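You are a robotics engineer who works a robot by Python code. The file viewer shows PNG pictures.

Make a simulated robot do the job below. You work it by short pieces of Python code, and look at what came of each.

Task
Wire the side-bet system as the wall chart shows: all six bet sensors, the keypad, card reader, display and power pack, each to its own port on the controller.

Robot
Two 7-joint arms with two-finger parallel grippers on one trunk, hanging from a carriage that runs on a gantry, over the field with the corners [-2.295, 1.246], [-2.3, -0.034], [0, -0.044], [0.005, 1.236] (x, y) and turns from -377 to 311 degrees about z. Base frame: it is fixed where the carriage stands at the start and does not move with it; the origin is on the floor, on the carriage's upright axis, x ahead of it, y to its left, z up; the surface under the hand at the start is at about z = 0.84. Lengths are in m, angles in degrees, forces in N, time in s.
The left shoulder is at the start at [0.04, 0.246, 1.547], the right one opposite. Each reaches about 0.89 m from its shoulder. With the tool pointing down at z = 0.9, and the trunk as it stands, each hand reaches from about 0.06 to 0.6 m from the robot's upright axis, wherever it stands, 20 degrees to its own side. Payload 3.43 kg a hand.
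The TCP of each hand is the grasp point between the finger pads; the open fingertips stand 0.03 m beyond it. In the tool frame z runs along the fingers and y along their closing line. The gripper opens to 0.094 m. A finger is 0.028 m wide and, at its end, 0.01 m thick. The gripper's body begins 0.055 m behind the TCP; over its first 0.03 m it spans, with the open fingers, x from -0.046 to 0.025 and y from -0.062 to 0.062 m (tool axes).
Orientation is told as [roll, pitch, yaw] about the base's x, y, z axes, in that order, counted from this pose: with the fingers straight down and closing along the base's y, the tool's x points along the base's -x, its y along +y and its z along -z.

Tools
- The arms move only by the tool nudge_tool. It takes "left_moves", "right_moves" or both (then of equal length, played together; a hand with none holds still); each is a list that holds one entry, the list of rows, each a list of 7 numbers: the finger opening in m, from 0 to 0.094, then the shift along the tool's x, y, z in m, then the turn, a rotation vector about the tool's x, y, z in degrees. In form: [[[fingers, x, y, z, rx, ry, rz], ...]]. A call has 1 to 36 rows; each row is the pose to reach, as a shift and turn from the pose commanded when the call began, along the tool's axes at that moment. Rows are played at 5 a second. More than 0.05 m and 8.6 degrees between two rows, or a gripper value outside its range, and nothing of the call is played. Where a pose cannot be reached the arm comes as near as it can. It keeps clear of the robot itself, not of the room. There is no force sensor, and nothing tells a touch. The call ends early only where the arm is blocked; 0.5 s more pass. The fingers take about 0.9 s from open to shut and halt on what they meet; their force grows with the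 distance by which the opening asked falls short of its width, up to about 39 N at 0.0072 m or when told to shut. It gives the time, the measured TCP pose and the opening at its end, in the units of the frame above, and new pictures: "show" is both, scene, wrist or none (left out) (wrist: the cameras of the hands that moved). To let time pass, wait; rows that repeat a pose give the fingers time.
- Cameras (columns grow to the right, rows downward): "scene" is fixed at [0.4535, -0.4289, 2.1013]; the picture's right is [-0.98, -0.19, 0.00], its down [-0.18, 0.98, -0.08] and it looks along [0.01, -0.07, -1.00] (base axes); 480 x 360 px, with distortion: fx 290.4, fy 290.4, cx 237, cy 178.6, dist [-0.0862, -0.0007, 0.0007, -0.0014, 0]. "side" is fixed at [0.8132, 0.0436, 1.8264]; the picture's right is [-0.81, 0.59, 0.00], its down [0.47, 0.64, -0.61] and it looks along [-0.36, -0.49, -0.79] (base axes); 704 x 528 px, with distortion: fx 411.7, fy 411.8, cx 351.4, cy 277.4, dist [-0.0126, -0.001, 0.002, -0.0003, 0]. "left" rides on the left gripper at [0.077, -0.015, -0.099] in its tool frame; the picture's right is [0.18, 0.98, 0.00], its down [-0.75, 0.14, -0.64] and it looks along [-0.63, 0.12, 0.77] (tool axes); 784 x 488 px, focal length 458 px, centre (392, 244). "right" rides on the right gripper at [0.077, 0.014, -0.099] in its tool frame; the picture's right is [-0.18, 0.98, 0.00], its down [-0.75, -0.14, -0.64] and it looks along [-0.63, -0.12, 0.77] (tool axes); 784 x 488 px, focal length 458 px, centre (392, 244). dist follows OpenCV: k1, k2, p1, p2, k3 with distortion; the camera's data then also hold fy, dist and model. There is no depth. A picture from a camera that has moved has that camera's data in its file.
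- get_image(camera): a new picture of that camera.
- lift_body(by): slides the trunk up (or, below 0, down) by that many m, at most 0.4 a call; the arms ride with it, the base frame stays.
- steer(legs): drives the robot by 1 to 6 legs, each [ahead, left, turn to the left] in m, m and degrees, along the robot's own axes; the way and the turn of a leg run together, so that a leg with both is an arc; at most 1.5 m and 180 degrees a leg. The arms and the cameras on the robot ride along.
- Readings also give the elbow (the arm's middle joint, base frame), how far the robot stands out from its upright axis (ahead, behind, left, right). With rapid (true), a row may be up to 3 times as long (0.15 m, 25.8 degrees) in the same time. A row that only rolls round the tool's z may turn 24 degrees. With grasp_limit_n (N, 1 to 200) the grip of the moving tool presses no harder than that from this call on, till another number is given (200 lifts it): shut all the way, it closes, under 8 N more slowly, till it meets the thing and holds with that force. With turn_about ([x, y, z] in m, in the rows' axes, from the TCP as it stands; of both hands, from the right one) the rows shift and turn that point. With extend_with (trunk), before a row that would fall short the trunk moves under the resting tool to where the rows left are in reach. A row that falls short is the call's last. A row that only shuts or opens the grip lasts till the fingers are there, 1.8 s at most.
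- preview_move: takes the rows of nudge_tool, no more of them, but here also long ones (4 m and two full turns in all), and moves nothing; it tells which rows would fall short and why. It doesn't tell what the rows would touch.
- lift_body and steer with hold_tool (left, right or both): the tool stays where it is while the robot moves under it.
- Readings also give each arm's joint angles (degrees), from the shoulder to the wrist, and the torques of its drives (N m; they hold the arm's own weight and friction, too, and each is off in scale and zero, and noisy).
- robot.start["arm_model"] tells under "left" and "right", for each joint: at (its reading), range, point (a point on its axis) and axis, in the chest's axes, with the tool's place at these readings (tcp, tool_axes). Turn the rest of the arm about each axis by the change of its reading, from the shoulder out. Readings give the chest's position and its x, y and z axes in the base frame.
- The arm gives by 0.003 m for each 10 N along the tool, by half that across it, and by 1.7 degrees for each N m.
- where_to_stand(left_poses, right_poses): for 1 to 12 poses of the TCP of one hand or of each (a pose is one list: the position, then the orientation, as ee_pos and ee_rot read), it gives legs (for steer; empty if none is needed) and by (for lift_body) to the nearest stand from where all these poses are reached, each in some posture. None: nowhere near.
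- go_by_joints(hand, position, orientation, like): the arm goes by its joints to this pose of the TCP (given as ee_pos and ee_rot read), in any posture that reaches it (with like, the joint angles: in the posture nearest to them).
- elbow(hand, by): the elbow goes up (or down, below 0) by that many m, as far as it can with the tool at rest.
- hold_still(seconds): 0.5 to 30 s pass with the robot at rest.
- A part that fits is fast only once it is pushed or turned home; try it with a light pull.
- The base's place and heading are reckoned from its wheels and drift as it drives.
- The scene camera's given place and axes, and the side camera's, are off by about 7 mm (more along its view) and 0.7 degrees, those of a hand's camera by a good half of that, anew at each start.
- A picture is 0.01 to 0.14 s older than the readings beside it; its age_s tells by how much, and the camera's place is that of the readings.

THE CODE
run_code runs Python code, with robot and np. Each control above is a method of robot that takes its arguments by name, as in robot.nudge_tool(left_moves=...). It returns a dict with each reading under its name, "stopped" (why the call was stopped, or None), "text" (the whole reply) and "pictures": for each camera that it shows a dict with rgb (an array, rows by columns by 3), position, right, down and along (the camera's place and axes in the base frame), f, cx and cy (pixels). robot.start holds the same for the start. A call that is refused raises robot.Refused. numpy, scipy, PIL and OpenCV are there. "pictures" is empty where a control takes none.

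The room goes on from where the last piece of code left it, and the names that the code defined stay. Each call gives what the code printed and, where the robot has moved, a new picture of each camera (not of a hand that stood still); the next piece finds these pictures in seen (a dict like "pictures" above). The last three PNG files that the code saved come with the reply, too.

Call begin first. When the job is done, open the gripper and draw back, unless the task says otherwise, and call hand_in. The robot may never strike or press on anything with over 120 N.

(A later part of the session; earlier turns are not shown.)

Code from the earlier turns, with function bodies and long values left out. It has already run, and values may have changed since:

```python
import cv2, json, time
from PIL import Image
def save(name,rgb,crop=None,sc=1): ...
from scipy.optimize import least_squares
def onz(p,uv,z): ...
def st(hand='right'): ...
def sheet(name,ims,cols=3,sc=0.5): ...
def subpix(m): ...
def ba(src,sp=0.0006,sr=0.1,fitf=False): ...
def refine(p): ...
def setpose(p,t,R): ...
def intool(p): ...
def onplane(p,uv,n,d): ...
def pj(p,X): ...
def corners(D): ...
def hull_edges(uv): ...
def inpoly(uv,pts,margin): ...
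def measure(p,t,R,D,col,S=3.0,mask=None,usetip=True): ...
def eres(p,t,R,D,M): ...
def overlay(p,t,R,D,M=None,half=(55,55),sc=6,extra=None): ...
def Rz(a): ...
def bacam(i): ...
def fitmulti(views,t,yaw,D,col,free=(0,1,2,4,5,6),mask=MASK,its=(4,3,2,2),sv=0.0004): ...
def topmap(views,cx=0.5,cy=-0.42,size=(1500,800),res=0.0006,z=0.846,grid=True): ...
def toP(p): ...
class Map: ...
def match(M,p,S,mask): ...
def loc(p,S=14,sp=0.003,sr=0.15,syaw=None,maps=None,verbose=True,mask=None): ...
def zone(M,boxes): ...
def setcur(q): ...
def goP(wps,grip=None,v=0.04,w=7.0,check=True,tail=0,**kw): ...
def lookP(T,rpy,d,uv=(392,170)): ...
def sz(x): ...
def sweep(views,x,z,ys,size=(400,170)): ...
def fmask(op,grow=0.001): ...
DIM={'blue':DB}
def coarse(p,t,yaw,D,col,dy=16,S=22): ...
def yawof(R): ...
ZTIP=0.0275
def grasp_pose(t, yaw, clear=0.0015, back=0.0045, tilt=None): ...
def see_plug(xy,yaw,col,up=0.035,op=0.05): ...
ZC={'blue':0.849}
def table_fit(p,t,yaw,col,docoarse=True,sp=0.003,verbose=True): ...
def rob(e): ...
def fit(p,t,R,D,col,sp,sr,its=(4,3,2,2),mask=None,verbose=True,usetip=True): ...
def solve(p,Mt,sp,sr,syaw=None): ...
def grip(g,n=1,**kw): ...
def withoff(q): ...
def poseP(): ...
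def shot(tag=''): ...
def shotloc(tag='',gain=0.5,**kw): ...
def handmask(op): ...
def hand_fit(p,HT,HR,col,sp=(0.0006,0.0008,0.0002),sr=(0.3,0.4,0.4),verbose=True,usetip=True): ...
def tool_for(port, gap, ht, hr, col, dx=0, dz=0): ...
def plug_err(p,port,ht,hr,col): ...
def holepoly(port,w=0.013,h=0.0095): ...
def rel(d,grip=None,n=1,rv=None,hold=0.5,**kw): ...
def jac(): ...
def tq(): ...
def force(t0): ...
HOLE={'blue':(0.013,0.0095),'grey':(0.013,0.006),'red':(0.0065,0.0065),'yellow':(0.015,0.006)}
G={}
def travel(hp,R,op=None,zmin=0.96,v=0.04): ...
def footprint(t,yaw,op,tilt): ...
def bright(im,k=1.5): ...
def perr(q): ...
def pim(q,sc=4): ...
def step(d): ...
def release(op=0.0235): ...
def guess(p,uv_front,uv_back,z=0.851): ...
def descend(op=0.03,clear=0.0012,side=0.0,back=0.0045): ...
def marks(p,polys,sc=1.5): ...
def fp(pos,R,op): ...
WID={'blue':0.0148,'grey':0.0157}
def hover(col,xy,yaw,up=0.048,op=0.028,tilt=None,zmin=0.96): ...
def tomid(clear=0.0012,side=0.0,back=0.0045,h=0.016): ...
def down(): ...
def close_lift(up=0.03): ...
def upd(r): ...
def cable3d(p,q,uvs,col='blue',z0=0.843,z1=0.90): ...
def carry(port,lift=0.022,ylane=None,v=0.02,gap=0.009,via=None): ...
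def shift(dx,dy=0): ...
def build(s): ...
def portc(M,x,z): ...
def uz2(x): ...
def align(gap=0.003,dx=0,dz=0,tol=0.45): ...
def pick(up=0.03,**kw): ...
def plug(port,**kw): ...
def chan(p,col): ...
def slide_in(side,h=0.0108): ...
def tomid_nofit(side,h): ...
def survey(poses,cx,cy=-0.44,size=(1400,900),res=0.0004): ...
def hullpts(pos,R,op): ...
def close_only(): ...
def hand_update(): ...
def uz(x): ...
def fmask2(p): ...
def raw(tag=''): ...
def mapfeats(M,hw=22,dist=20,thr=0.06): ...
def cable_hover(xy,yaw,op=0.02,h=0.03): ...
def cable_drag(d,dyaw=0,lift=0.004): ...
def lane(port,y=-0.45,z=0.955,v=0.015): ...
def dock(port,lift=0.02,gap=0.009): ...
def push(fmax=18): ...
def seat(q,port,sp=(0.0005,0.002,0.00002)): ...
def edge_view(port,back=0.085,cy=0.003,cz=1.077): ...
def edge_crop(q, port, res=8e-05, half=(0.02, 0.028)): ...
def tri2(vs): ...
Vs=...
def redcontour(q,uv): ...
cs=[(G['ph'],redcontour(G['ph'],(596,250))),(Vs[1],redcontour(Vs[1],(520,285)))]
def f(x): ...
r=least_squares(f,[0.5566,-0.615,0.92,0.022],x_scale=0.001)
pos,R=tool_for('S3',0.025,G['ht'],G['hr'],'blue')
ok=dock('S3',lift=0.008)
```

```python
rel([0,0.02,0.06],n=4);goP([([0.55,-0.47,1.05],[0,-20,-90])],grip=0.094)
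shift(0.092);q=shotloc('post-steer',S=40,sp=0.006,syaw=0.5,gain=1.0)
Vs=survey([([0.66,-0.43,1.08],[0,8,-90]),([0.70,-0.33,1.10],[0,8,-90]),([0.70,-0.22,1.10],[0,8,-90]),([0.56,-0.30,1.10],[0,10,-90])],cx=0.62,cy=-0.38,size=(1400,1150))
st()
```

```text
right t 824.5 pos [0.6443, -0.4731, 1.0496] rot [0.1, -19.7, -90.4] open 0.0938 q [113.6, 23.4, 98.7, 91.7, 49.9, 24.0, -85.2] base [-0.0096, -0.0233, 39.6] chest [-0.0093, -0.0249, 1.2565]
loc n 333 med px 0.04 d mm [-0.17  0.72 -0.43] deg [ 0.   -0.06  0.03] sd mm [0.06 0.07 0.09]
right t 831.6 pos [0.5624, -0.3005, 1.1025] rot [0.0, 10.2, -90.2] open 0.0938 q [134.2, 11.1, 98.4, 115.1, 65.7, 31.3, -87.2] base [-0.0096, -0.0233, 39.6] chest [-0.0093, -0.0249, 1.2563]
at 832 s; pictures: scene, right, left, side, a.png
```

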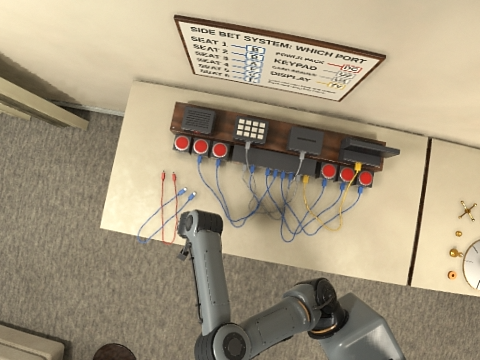

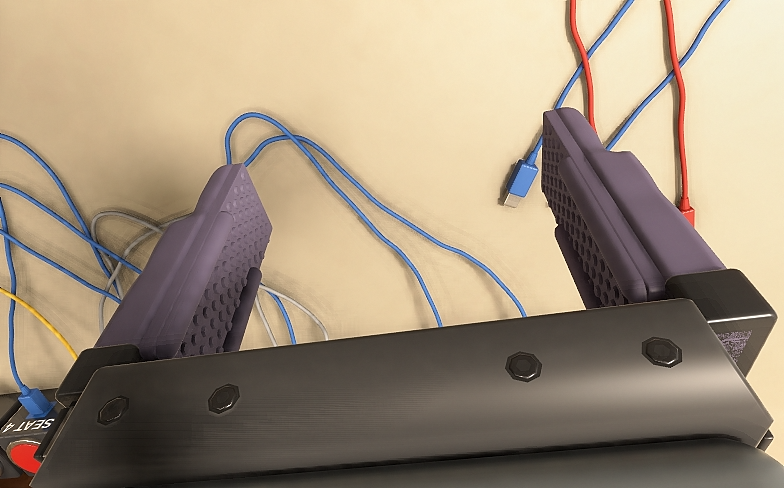

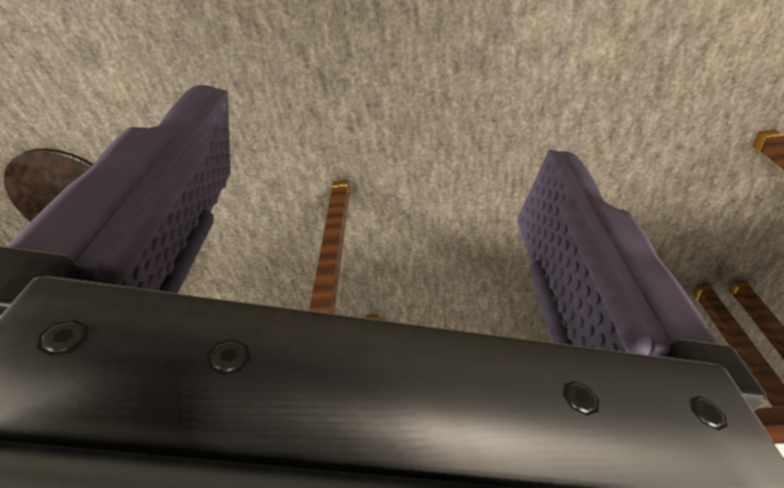

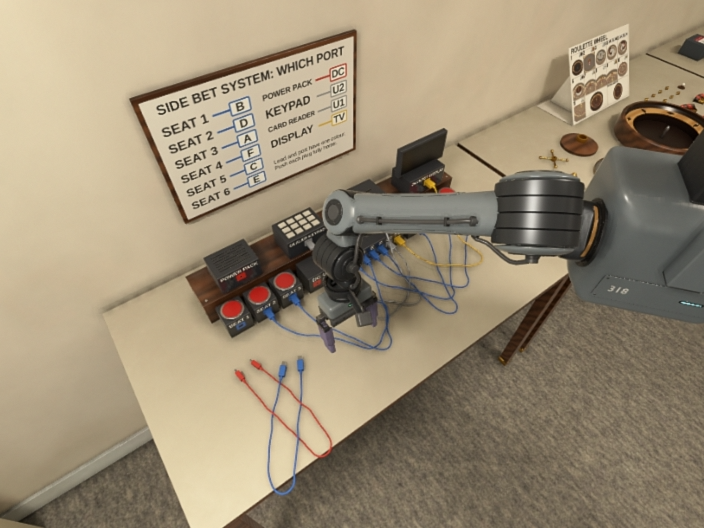

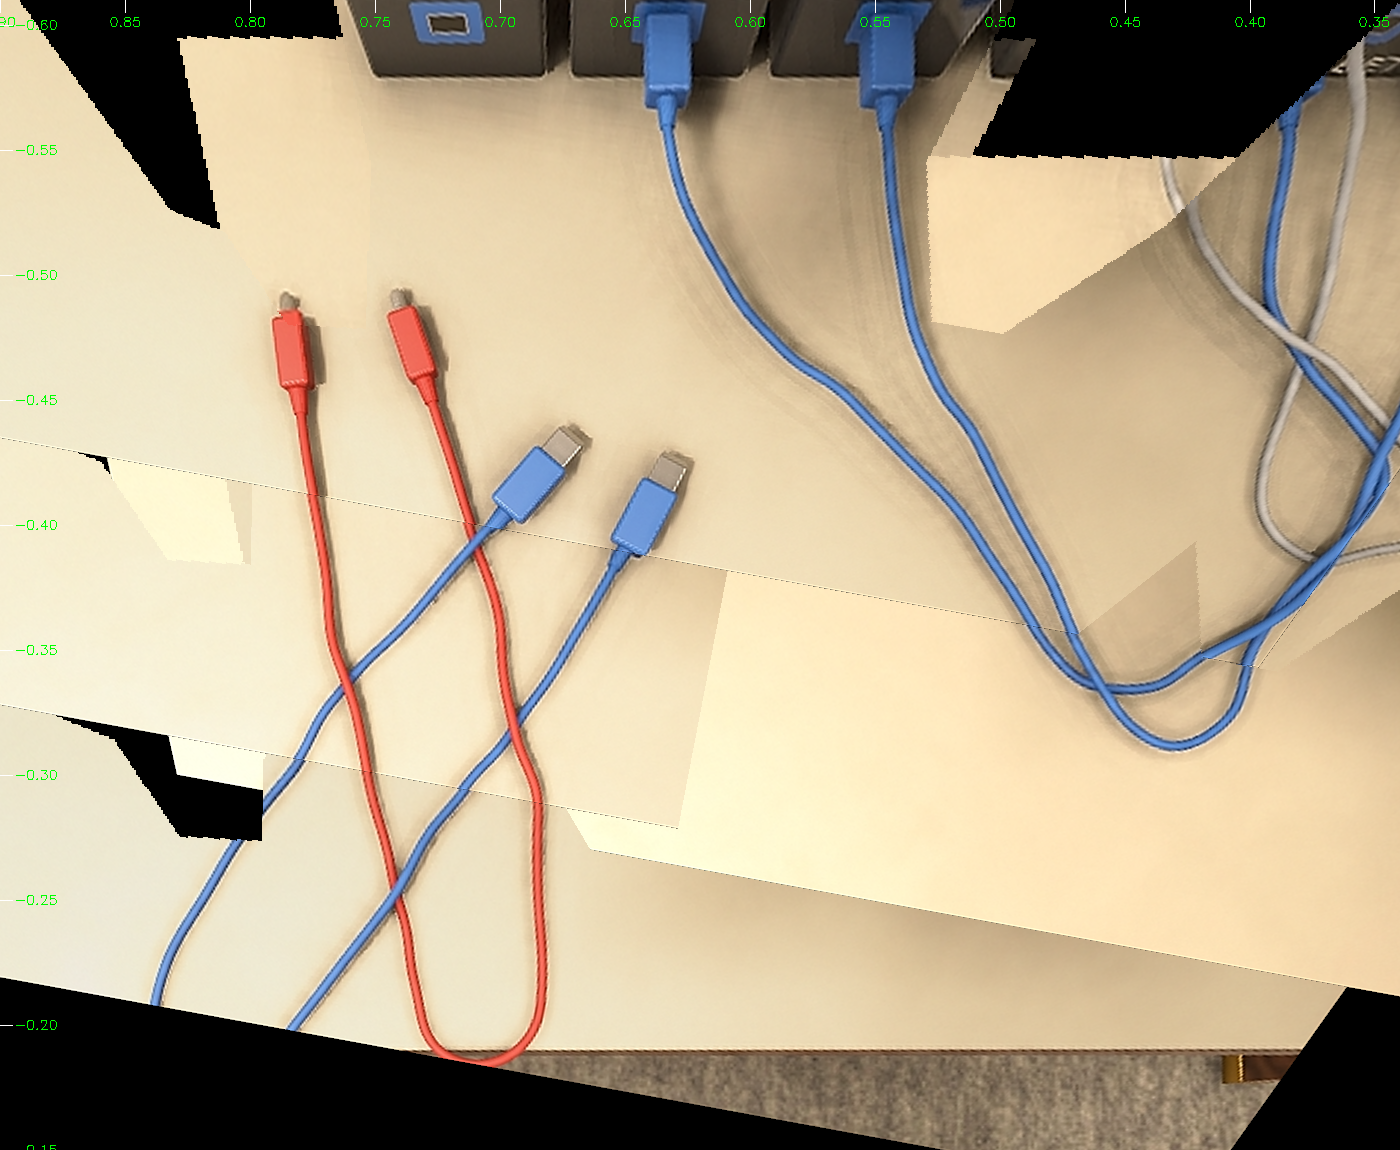

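```python
RV=[]
T=[0.736,-0.475,0.848]
goP([([0.68,-0.42,1.03],[0,0,-90])],grip=0.07)
for rpy,d,uv in [([0,-8,-72],0.185,(400,130)),([0,10,-100],0.18,(400,110)),([0,-25,-50],0.20,(400,150)),([0,-20,-120],0.20,(400,150))]:
    pos=lookP(T,rpy,d,uv=uv);print(pos)
    if pos[2]<0.905: print('low');continue
    try:
        goP([(pos,rpy)],tail=1);upd(robot.hold_still(seconds=0.5));RV.append(shotloc('rv'))
    except RuntimeError as e: print(e)
ims=[]
for q in RV:
    u=pj(q,np.array([T]))[0][0];ims.append(cv2.resize(cv2.getRectSubPix(q['rgb'],(150,170),(float(u[0]),float(u[1]))),None,fx=4,fy=4,interpolation=cv2.INTER_CUBIC))
sheet('a.png',ims,2,1);st()
```

```text
[ 0.731 -0.464  0.911]
loc n 16 med px 0.04 d mm [-0.15  0.42  0.18] deg [-0.    0.05  0.02] sd mm [0.21 0.21 0.28]
[ 0.7303 -0.4906  0.9088]
loc: too few 1
[ 0.7068 -0.4388  0.9077]
loc n 34 med px 0.03 d mm [-0.69 -0.84 -0.44] deg [-0.01 -0.02  0.  ] sd mm [0.25 0.1  0.29]
[ 0.7573 -0.4398  0.9115]
loc n 10 med px 0.10 d mm [ 1.58 -0.28 -0.52] deg [ 0.   -0.    0.02] sd mm [0.47 0.88 0.48]
right t 843.2 pos [0.7583, -0.4437, 0.9111] rot [0.1, -19.9, -120.5] open 0.07 q [100.8, 47.4, 144.1, 46.2, 16.2, 57.1, -60.0] base [-0.0096, -0.0233, 39.6] chest [-0.0083, -0.024, 1.2576]
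at 843 s; pictures: scene, right, side, a.png
```

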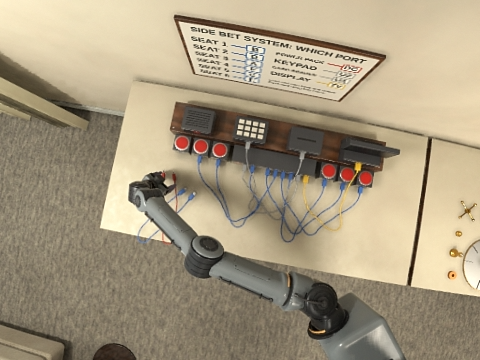

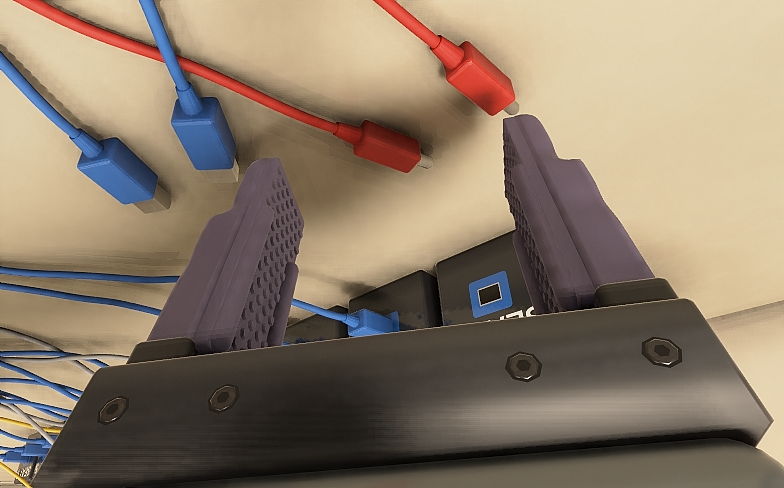

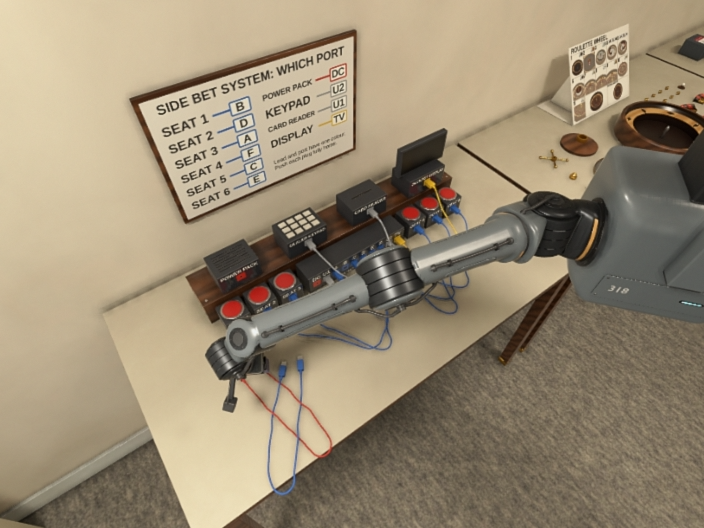

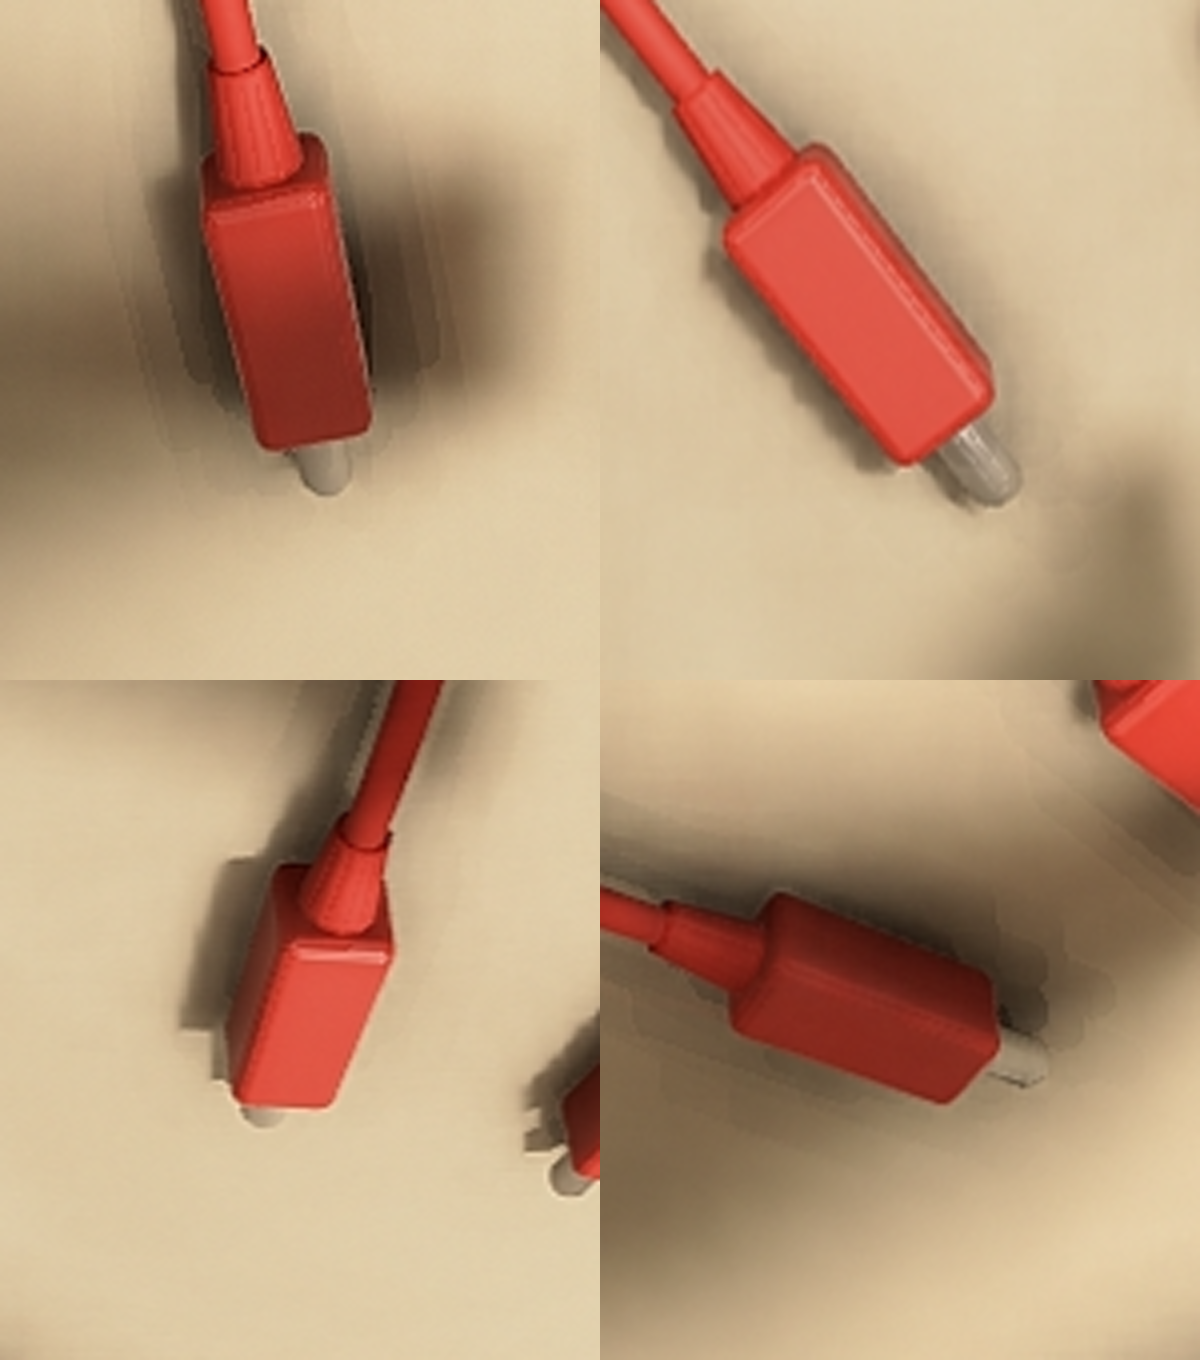

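```python
_measure0=globals().get('_measure0',measure)
def measure(p,t,R,D,col,S=3.0,mask=None,usetip=True): return _measure0(p,t,R,D,col,S,mask,usetip and col!='red')
DIM['red']=np.array([0.0277,0.012,0.0115,0.0015,0.0095,0.005,0.005]);ZC['red']=0.8478
t,yaw,M=table_fit(RV[0],(0.739,-0.484),-72,'red');print(t,yaw)
t,yaw,Dn,dv,Ms=fitmulti(RV,t,yaw,DIM['red'],'red',free=(0,1,2),its=(6,4,3,2,2),sv=0.0006);print(dv*1e3)
Dn2=Dn.copy()
sheet('a.png',[overlay(q,t+dv[i],Rz(yaw),Dn,Ms[i],half=(70,70),sc=5) for i,q in enumerate(RV)],2,1);print(HOLE)
```

```text
fit n 98 mad 0.42 d mm [ 0.36 -0.13 -0.  ] deg [-0.  -0.  -0.3]
[ 0.7385 -0.4839  0.8478] -72.3048903870526
t [ 0.7387 -0.4841  0.8476] yaw -71.5 D [27.0947 11.5657 11.4981  1.5     9.5     5.      5.    ] n [92, 102, 68, 84] mad 0.0709195381574439
[[ 0.0205  0.0234 -0.0697]
 [-0.6678  0.2019  0.7967]
 [-0.0414 -0.0309  0.1321]
 [ 0.0891 -0.1357 -0.4251]]
{'blue': (0.013, 0.0095), 'grey': (0.013, 0.006), 'red': (0.0065, 0.0065), 'yellow': (0.015, 0.006)}
at 843 s; pictures: a.png
```

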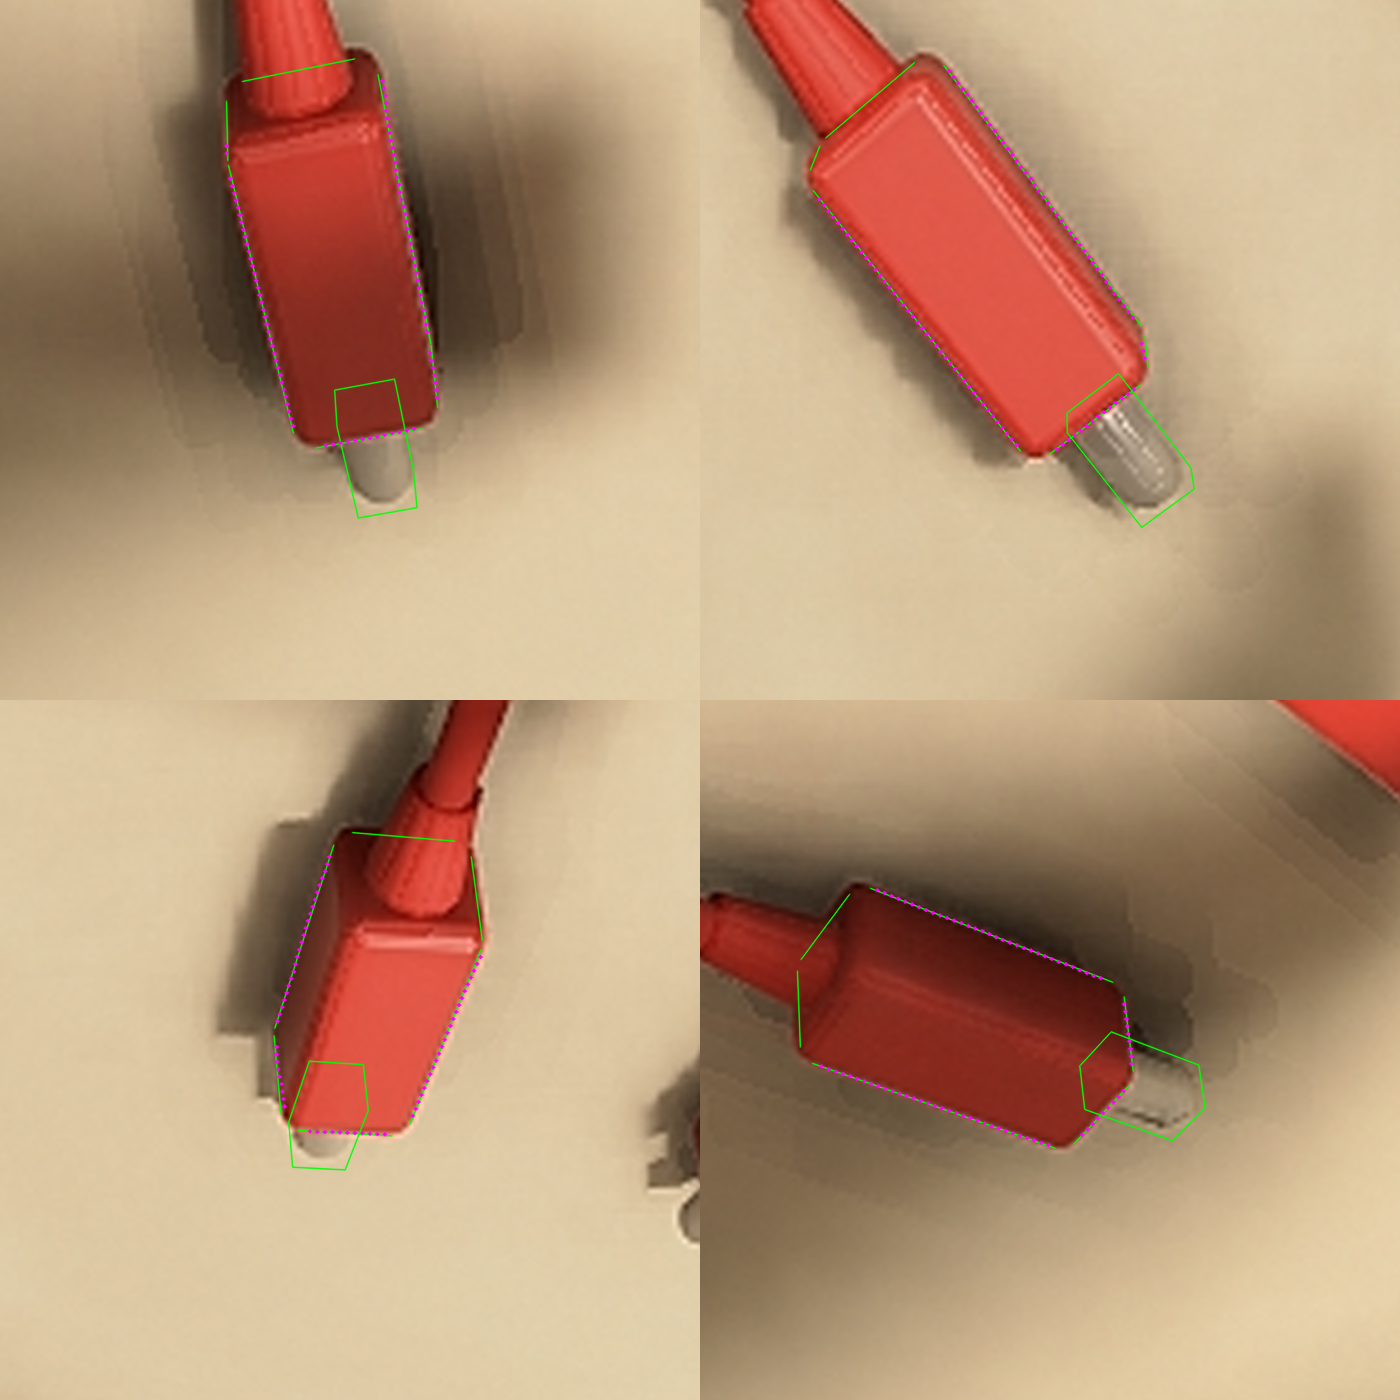

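```python
DIM['red']=np.array([0.0277,0.0115,0.0115,0.0015,0.009,0.0055,0.0055]);ZC['red']=0.8477;WID['red']=0.0107
rel([-0.02,0.01,0.04],n=3)
hover('blue',(0.680,-0.425),-130,op=0.024,zmin=0.95,up=0.04)
def footprint2(t,yaw,op,tilt,back):
    pos,R=grasp_pose(t,yaw,back=back,tilt=tilt)
    return [pos+np.array([[a*0.0135,sg*(op/2+b),ZTIP] for a,b in((1,0),(1,0.010),(-1,0.010),(-1,0))])@R.T for sg in(-1,1)]
tomid(back=-0.006)
save('b.png',overlay(G['pm'],G['t'],Rz(G['yaw']),DIM['blue'],None,half=(130,90),sc=4,extra=footprint2(G['t'],G['yaw'],0.024,10.0,-0.006)));st()
```

```text
loc n 15 med px 0.03 d mm [ 0.65 -0.39 -0.09] deg [ 0.   -0.06  0.01] sd mm [0.34 0.48 0.33]
fit n 144 mad 0.21 d mm [ 0.38 -0.18 -0.  ] deg [-0.  -0.  -1.3]
plug [ 0.6794 -0.4249  0.849 ] -131.3
fit n 167 mad 0.24 d mm [-0.63 -0.21 -0.  ] deg [-0.  -0.   0.1]
plug moved [ 0.3  0.6 -0. ] 0.1
right t 848.9 pos [0.6868, -0.4177, 0.8877] rot [0.0, -9.8, -131.9] open 0.0241 q [114.9, 44.2, 136.3, 73.3, 20.1, 38.7, -52.6] base [-0.0096, -0.0233, 39.6] chest [-0.0085, -0.0247, 1.256]
at 849 s; pictures: scene, right, side, a.png, b.png
```

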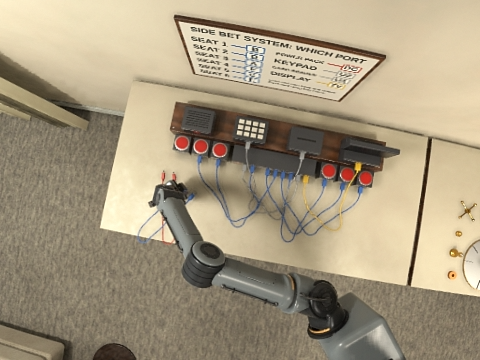

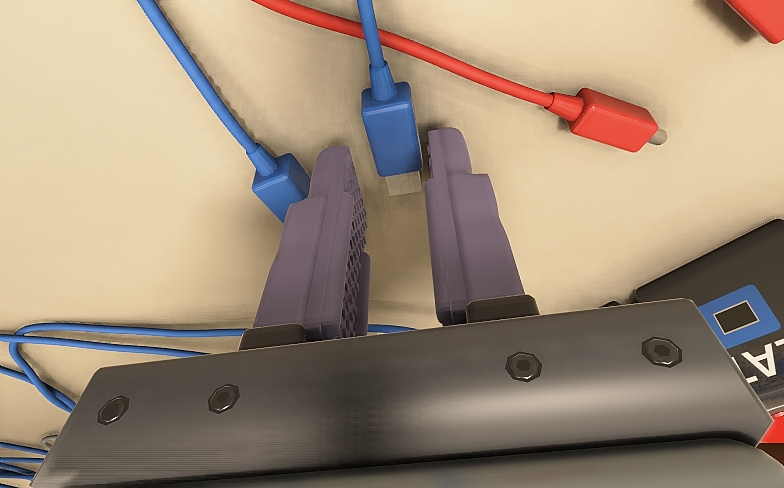

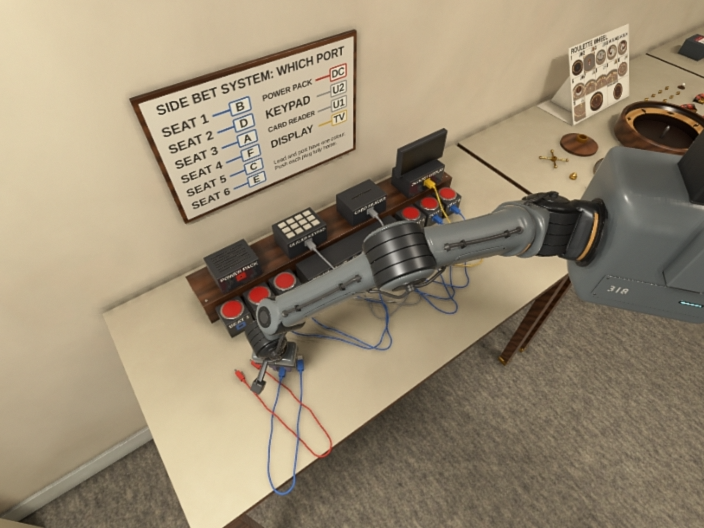

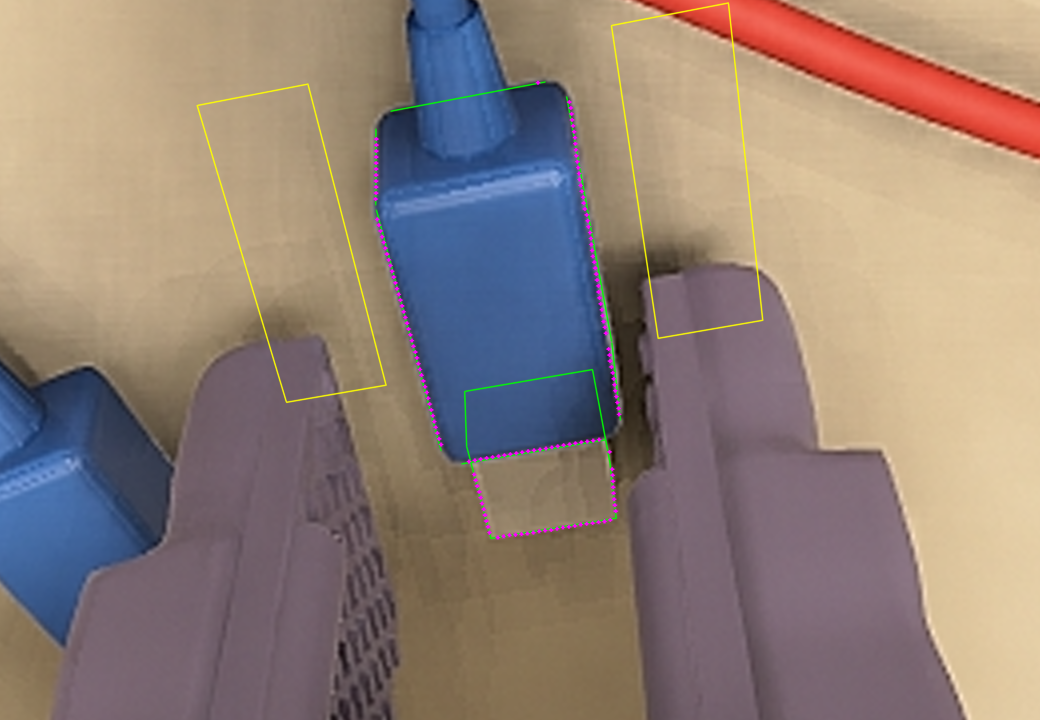

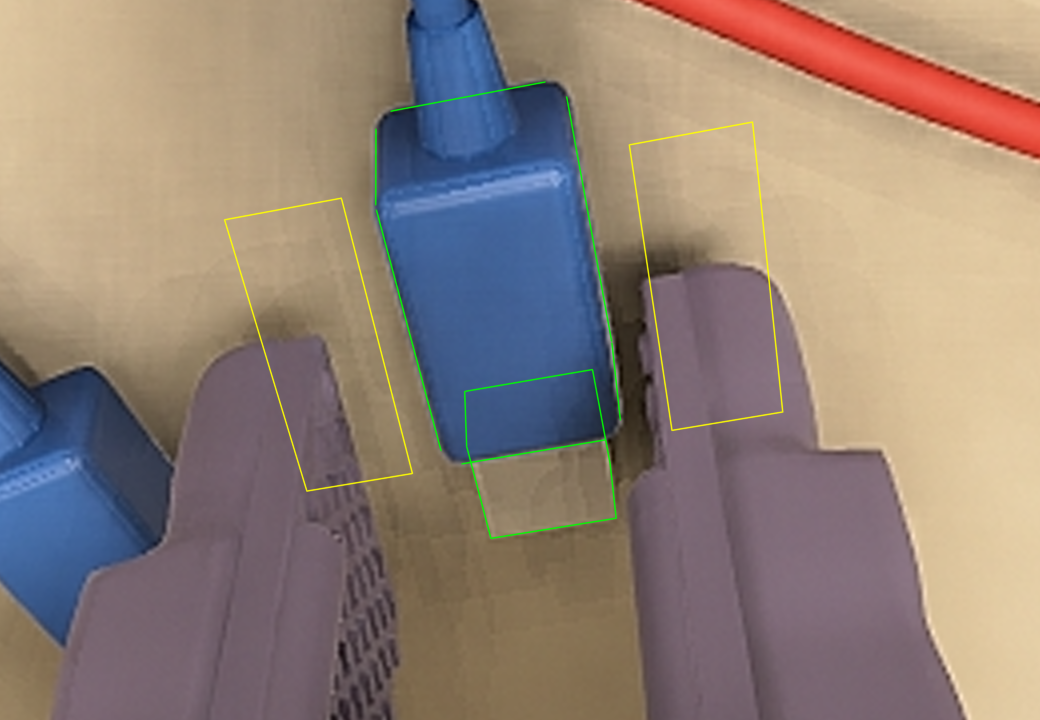

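```python
down();close_only();rel([0,0,0.015],n=2)
tp=np.array([0.746,-0.422,ZC['blue']]);Rt=Rz(-92)@G['hr'].T;pt=tp-Rt@G['ht'];print(pt,G['ht'])
goP([(pt+[0,0,0.015],Rt)],v=0.008,w=4);upd(robot.hold_still(seconds=0.5));q=shotloc('park')
save('a.png',marks(q,[pt+np.array([[a*0.0135,sg*(0.0105+b),ZTIP] for a,b in((1,0),(1,0.010),(-1,0.010),(-1,0))])@Rt.T for sg in(-1,1)]));st()
```

```text
fit n 172 mad 0.31 d mm [ 0.64 -0.52 -0.  ] deg [-0. -0.  0.]
correcting [ 1.2  0.4 -0.4]
fit n 172 mad 0.29 d mm [-0.3   0.85 -0.  ] deg [-0. -0. -0.]
down: off by mm [-0.7  -0.43 -0.36] plug moved [ 0.  -0.5 -0. ] 0.0 True
opening 0.0147
[ 0.7462 -0.4107  0.8723] [-0.0071  0.0001  0.0249]
loc n 4 med px 0.07 d mm [-0.71  1.06  0.3 ] deg [ 0.01  0.01 -0.06] sd mm [1.13 1.06 0.67]
right t 858.0 pos [0.7457, -0.4139, 0.8873] rot [0.0, -9.9, -92.3] open 0.0147 q [103.7, 42.5, 134.6, 60.1, 32.3, 35.9, -77.7] base [-0.0096, -0.0233, 39.6] chest [-0.0101, -0.0252, 1.2589]
at 858 s; pictures: scene, right, side, a.png
```

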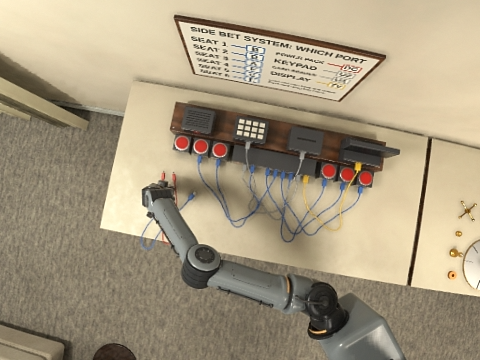

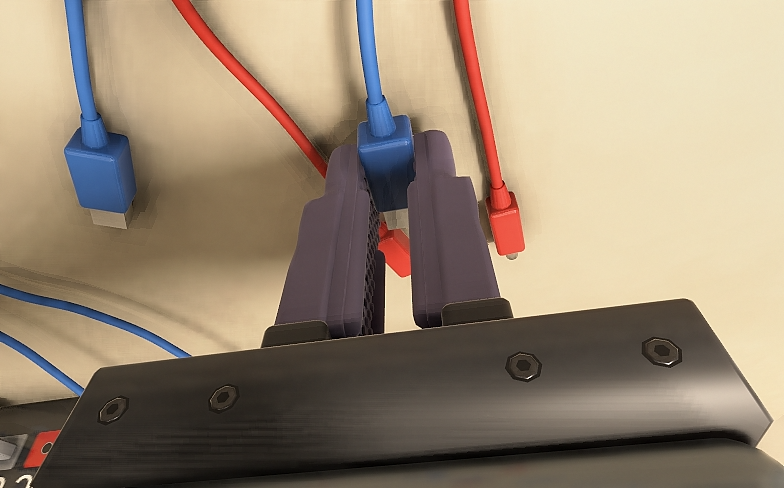

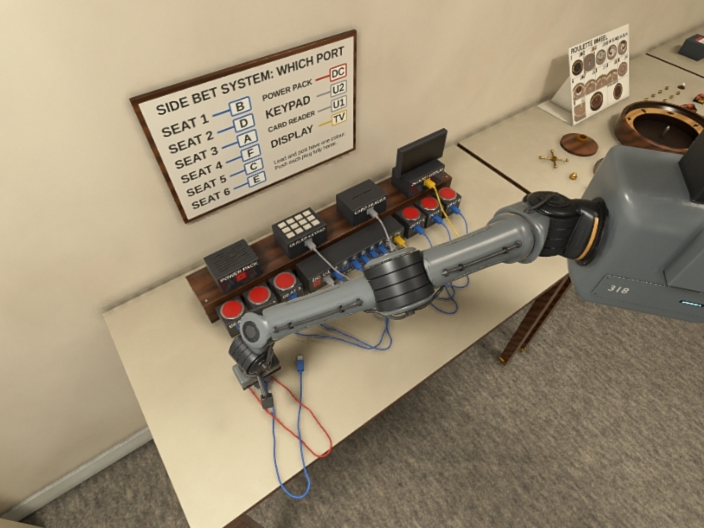

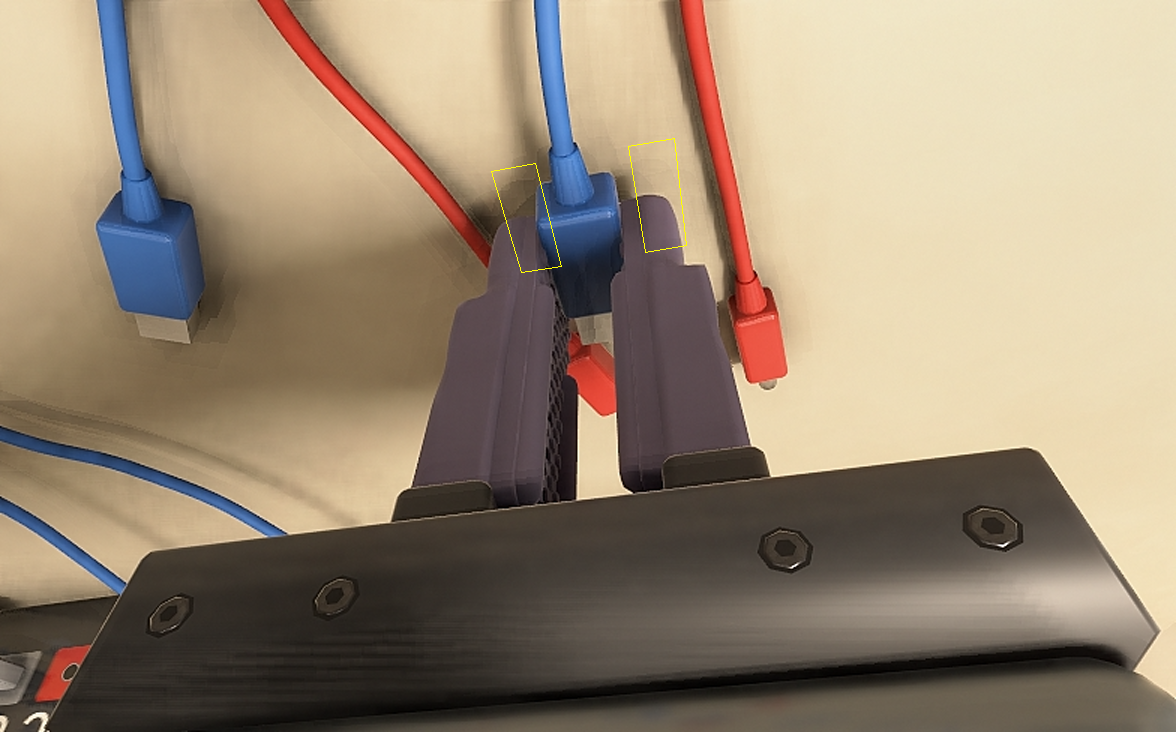

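```python
goP([(pt+[0,0,0.0003],Rt)],v=0.005);upd(robot.hold_still(seconds=0.5));grip(0.021);rel([0,0,0.04],n=4)
hover('red',(0.7387,-0.4841),-71.5,op=0.022,zmin=0.92,up=0.04)
a0=np.array(Image.open('a.png'))
tomid()
Image.fromarray(a0).save('b.png');st()
```

```text
loc n 10 med px 0.05 d mm [-0.53 -0.62 -0.25] deg [0.01 0.02 0.01] sd mm [0.24 0.48 0.39]
fit n 93 mad 0.09 d mm [0.27 0.3  0.  ] deg [0.  0.  1.9]
plug [ 0.7386 -0.4838  0.8477] -69.6
fit n 98 mad 0.35 d mm [0.65 1.29 0.  ] deg [0.  0.  0.1]
plug moved [ 1.4 -0.2  0. ] 0.1
right t 866.1 pos [0.7308, -0.4675, 0.8882] rot [0.4, -7.7, -69.9] open 0.0219 q [100.1, 46.8, 126.4, 57.8, 45.5, 26.9, -96.1] base [-0.0096, -0.0233, 39.6] chest [-0.009, -0.025, 1.258]
at 866 s; pictures: scene, right, side, a.png, b.png
```

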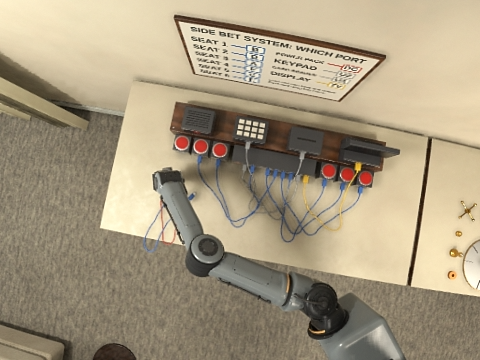

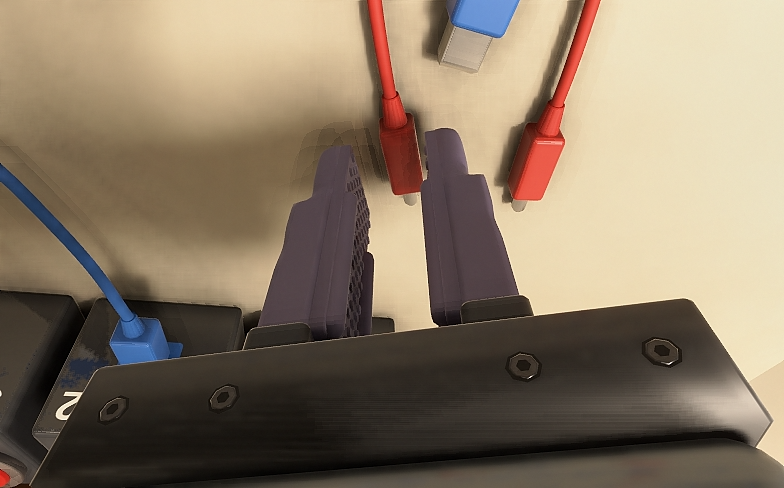

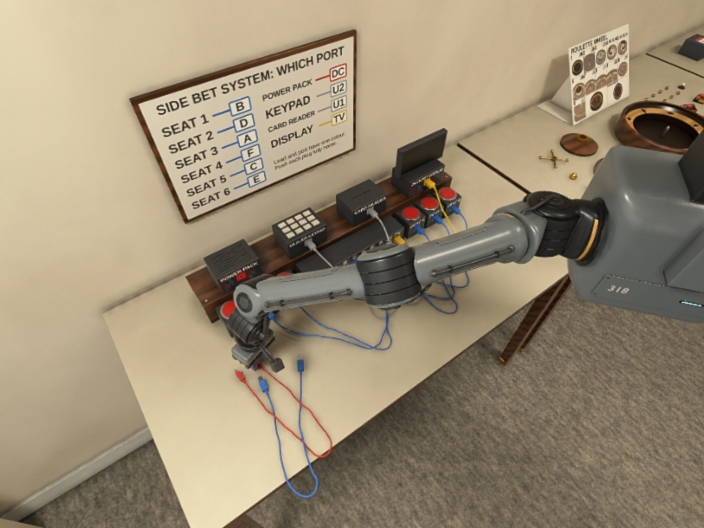

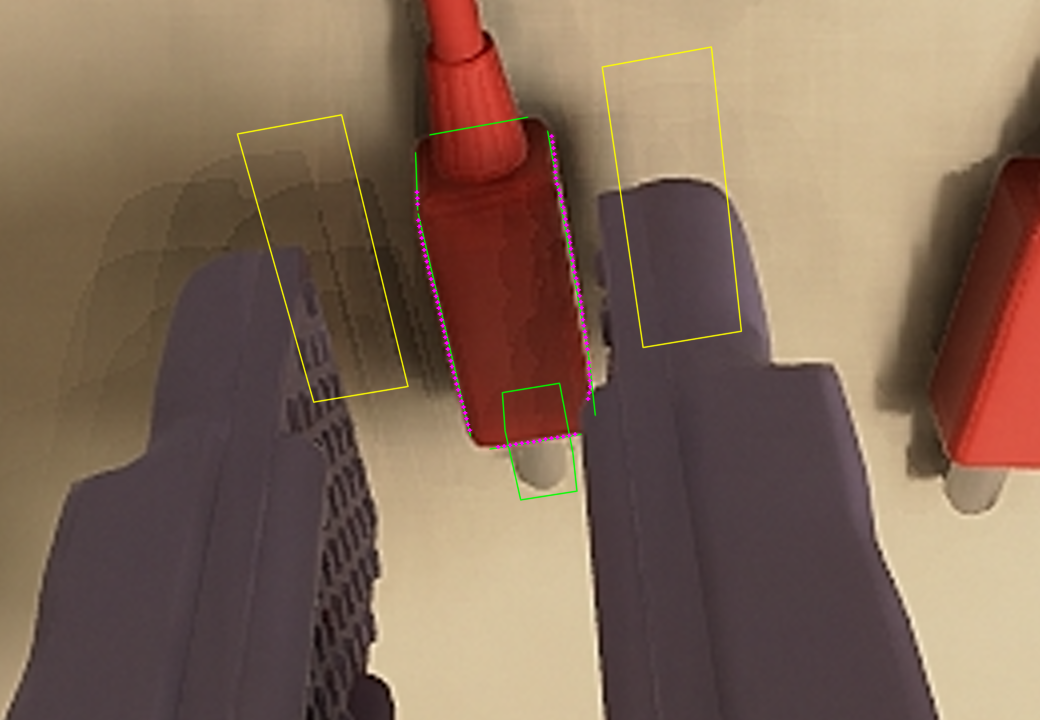

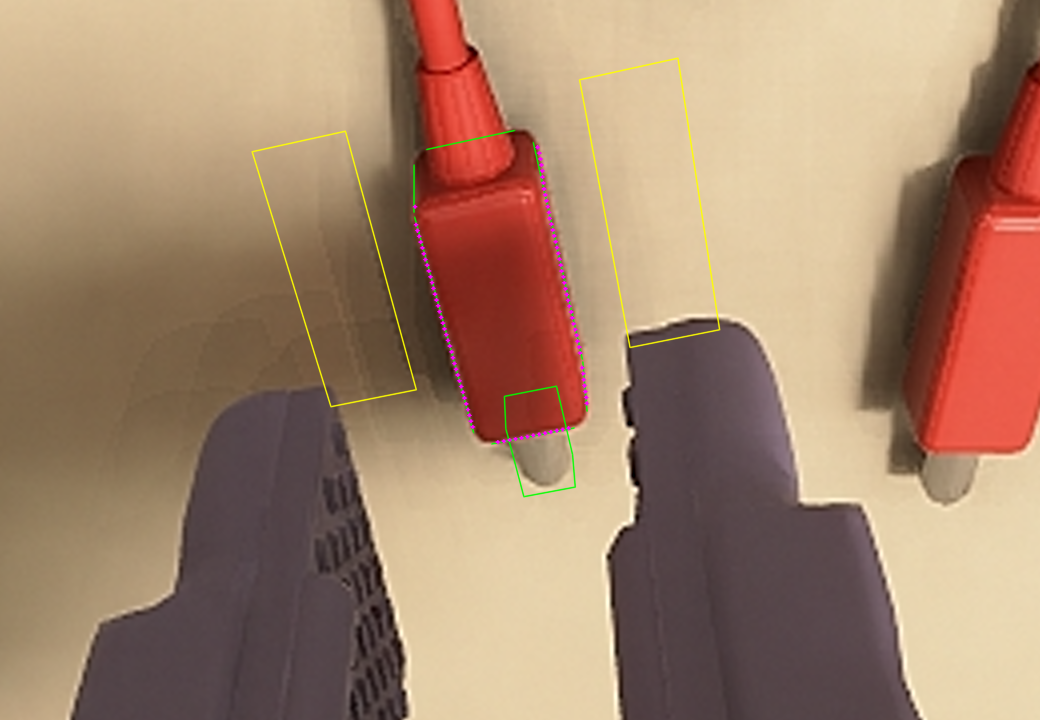

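```python
down();close_only();rel([0,0.003,0.03],n=3);hand_update();st()
```

```text
fit n 101 mad 0.26 d mm [0.84 0.46 0.  ] deg [0.  0.  0.4]
down: off by mm [ 0.1  -0.22  0.67] plug moved [ 0.7 -0.6  0. ] 0.4 False
opening 0.0105
loc: too few 1
fit n 16 mad 0.13 d mm [0.36 0.06 0.03] deg [-0.  0. -0.]
in hand [-0.018  -0.0005  0.0281] pitch 8.25
right t 871.6 pos [0.7325, -0.4637, 0.9018] rot [-0.2, -8.0, -69.7] open 0.0108 q [101.4, 45.6, 124.3, 58.4, 46.7, 27.6, -95.2] base [-0.0096, -0.0233, 39.6] chest [-0.009, -0.025, 1.258]
at 872 s; pictures: scene, right, side, a.png
```

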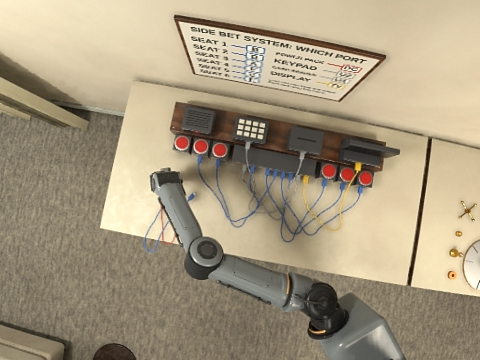

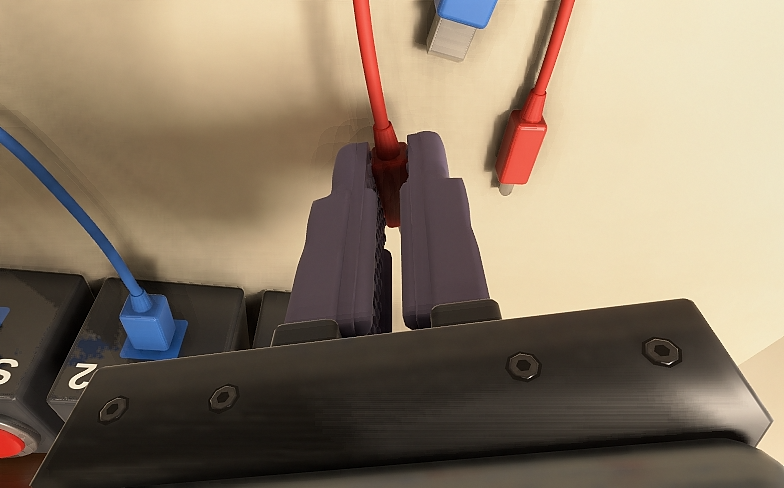

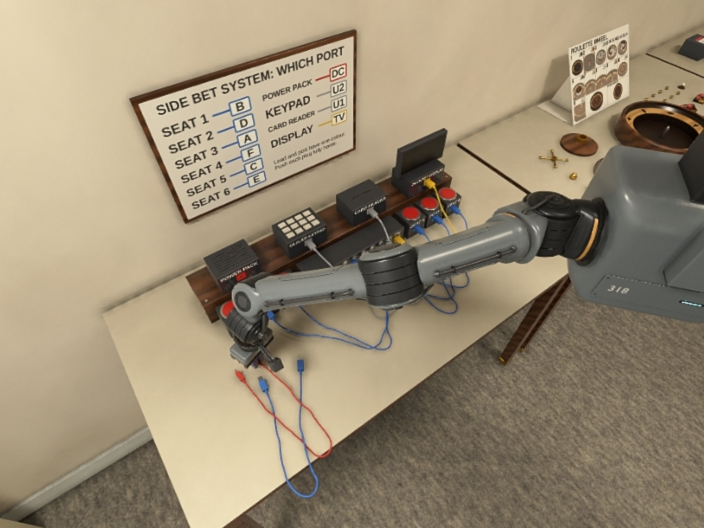

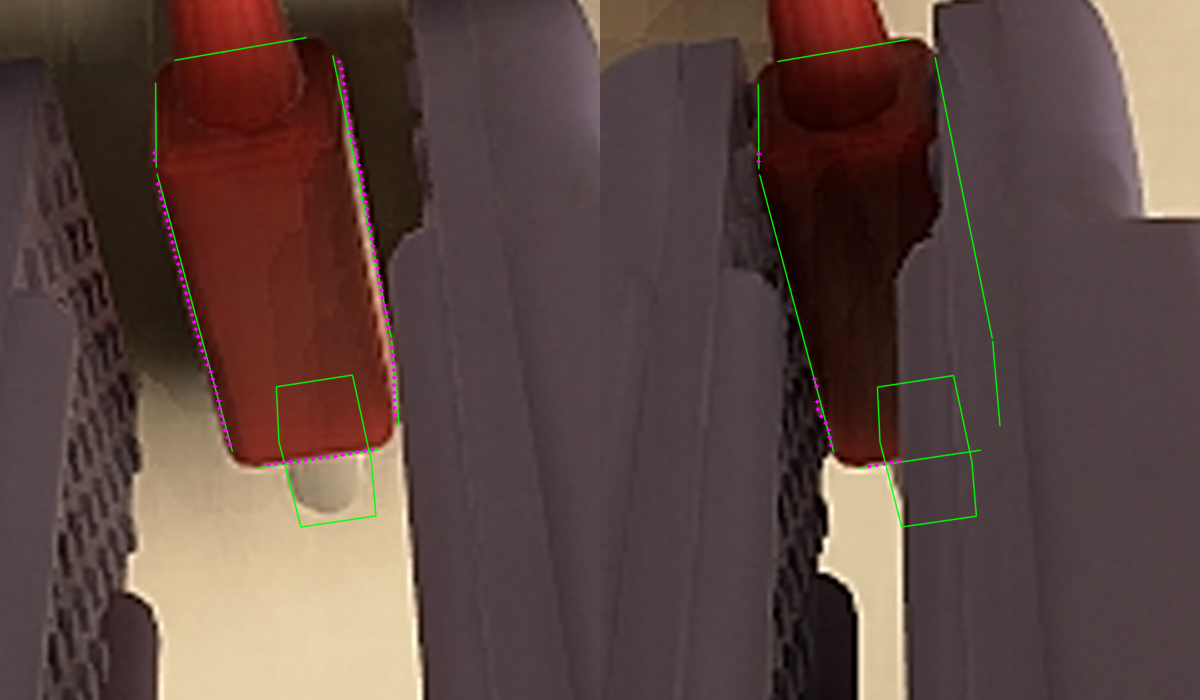

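```python
pos,R=tool_for('DC',0.009,G['ht'],G['hr'],'red')
goP([([0.71,-0.44,0.97],None),([0.64,-0.42,0.99],R),([0.56,-0.42,0.98],R)],v=0.012,w=5);upd(robot.hold_still(seconds=0.5));q=shotloc('lane');st()
s=robot.get_image(camera='side')['pictures']['side']['rgb'];save('b.png',s,crop=(180,240,450,520),sc=4)
```

```text
loc n 158 med px 0.05 d mm [ 0.02  0.12 -0.66] deg [0.08 0.05 0.01] sd mm [0.06 0.1  0.17]
right t 876.7 pos [0.5606, -0.4213, 0.9797] rot [-0.3, -8.4, -90.4] open 0.0109 q [118.3, 23.3, 106.8, 109.9, 46.3, 14.6, -96.3] base [-0.0096, -0.0233, 39.6] chest [-0.0093, -0.0266, 1.258]
at 877 s; pictures: scene, right, side, b.png
```

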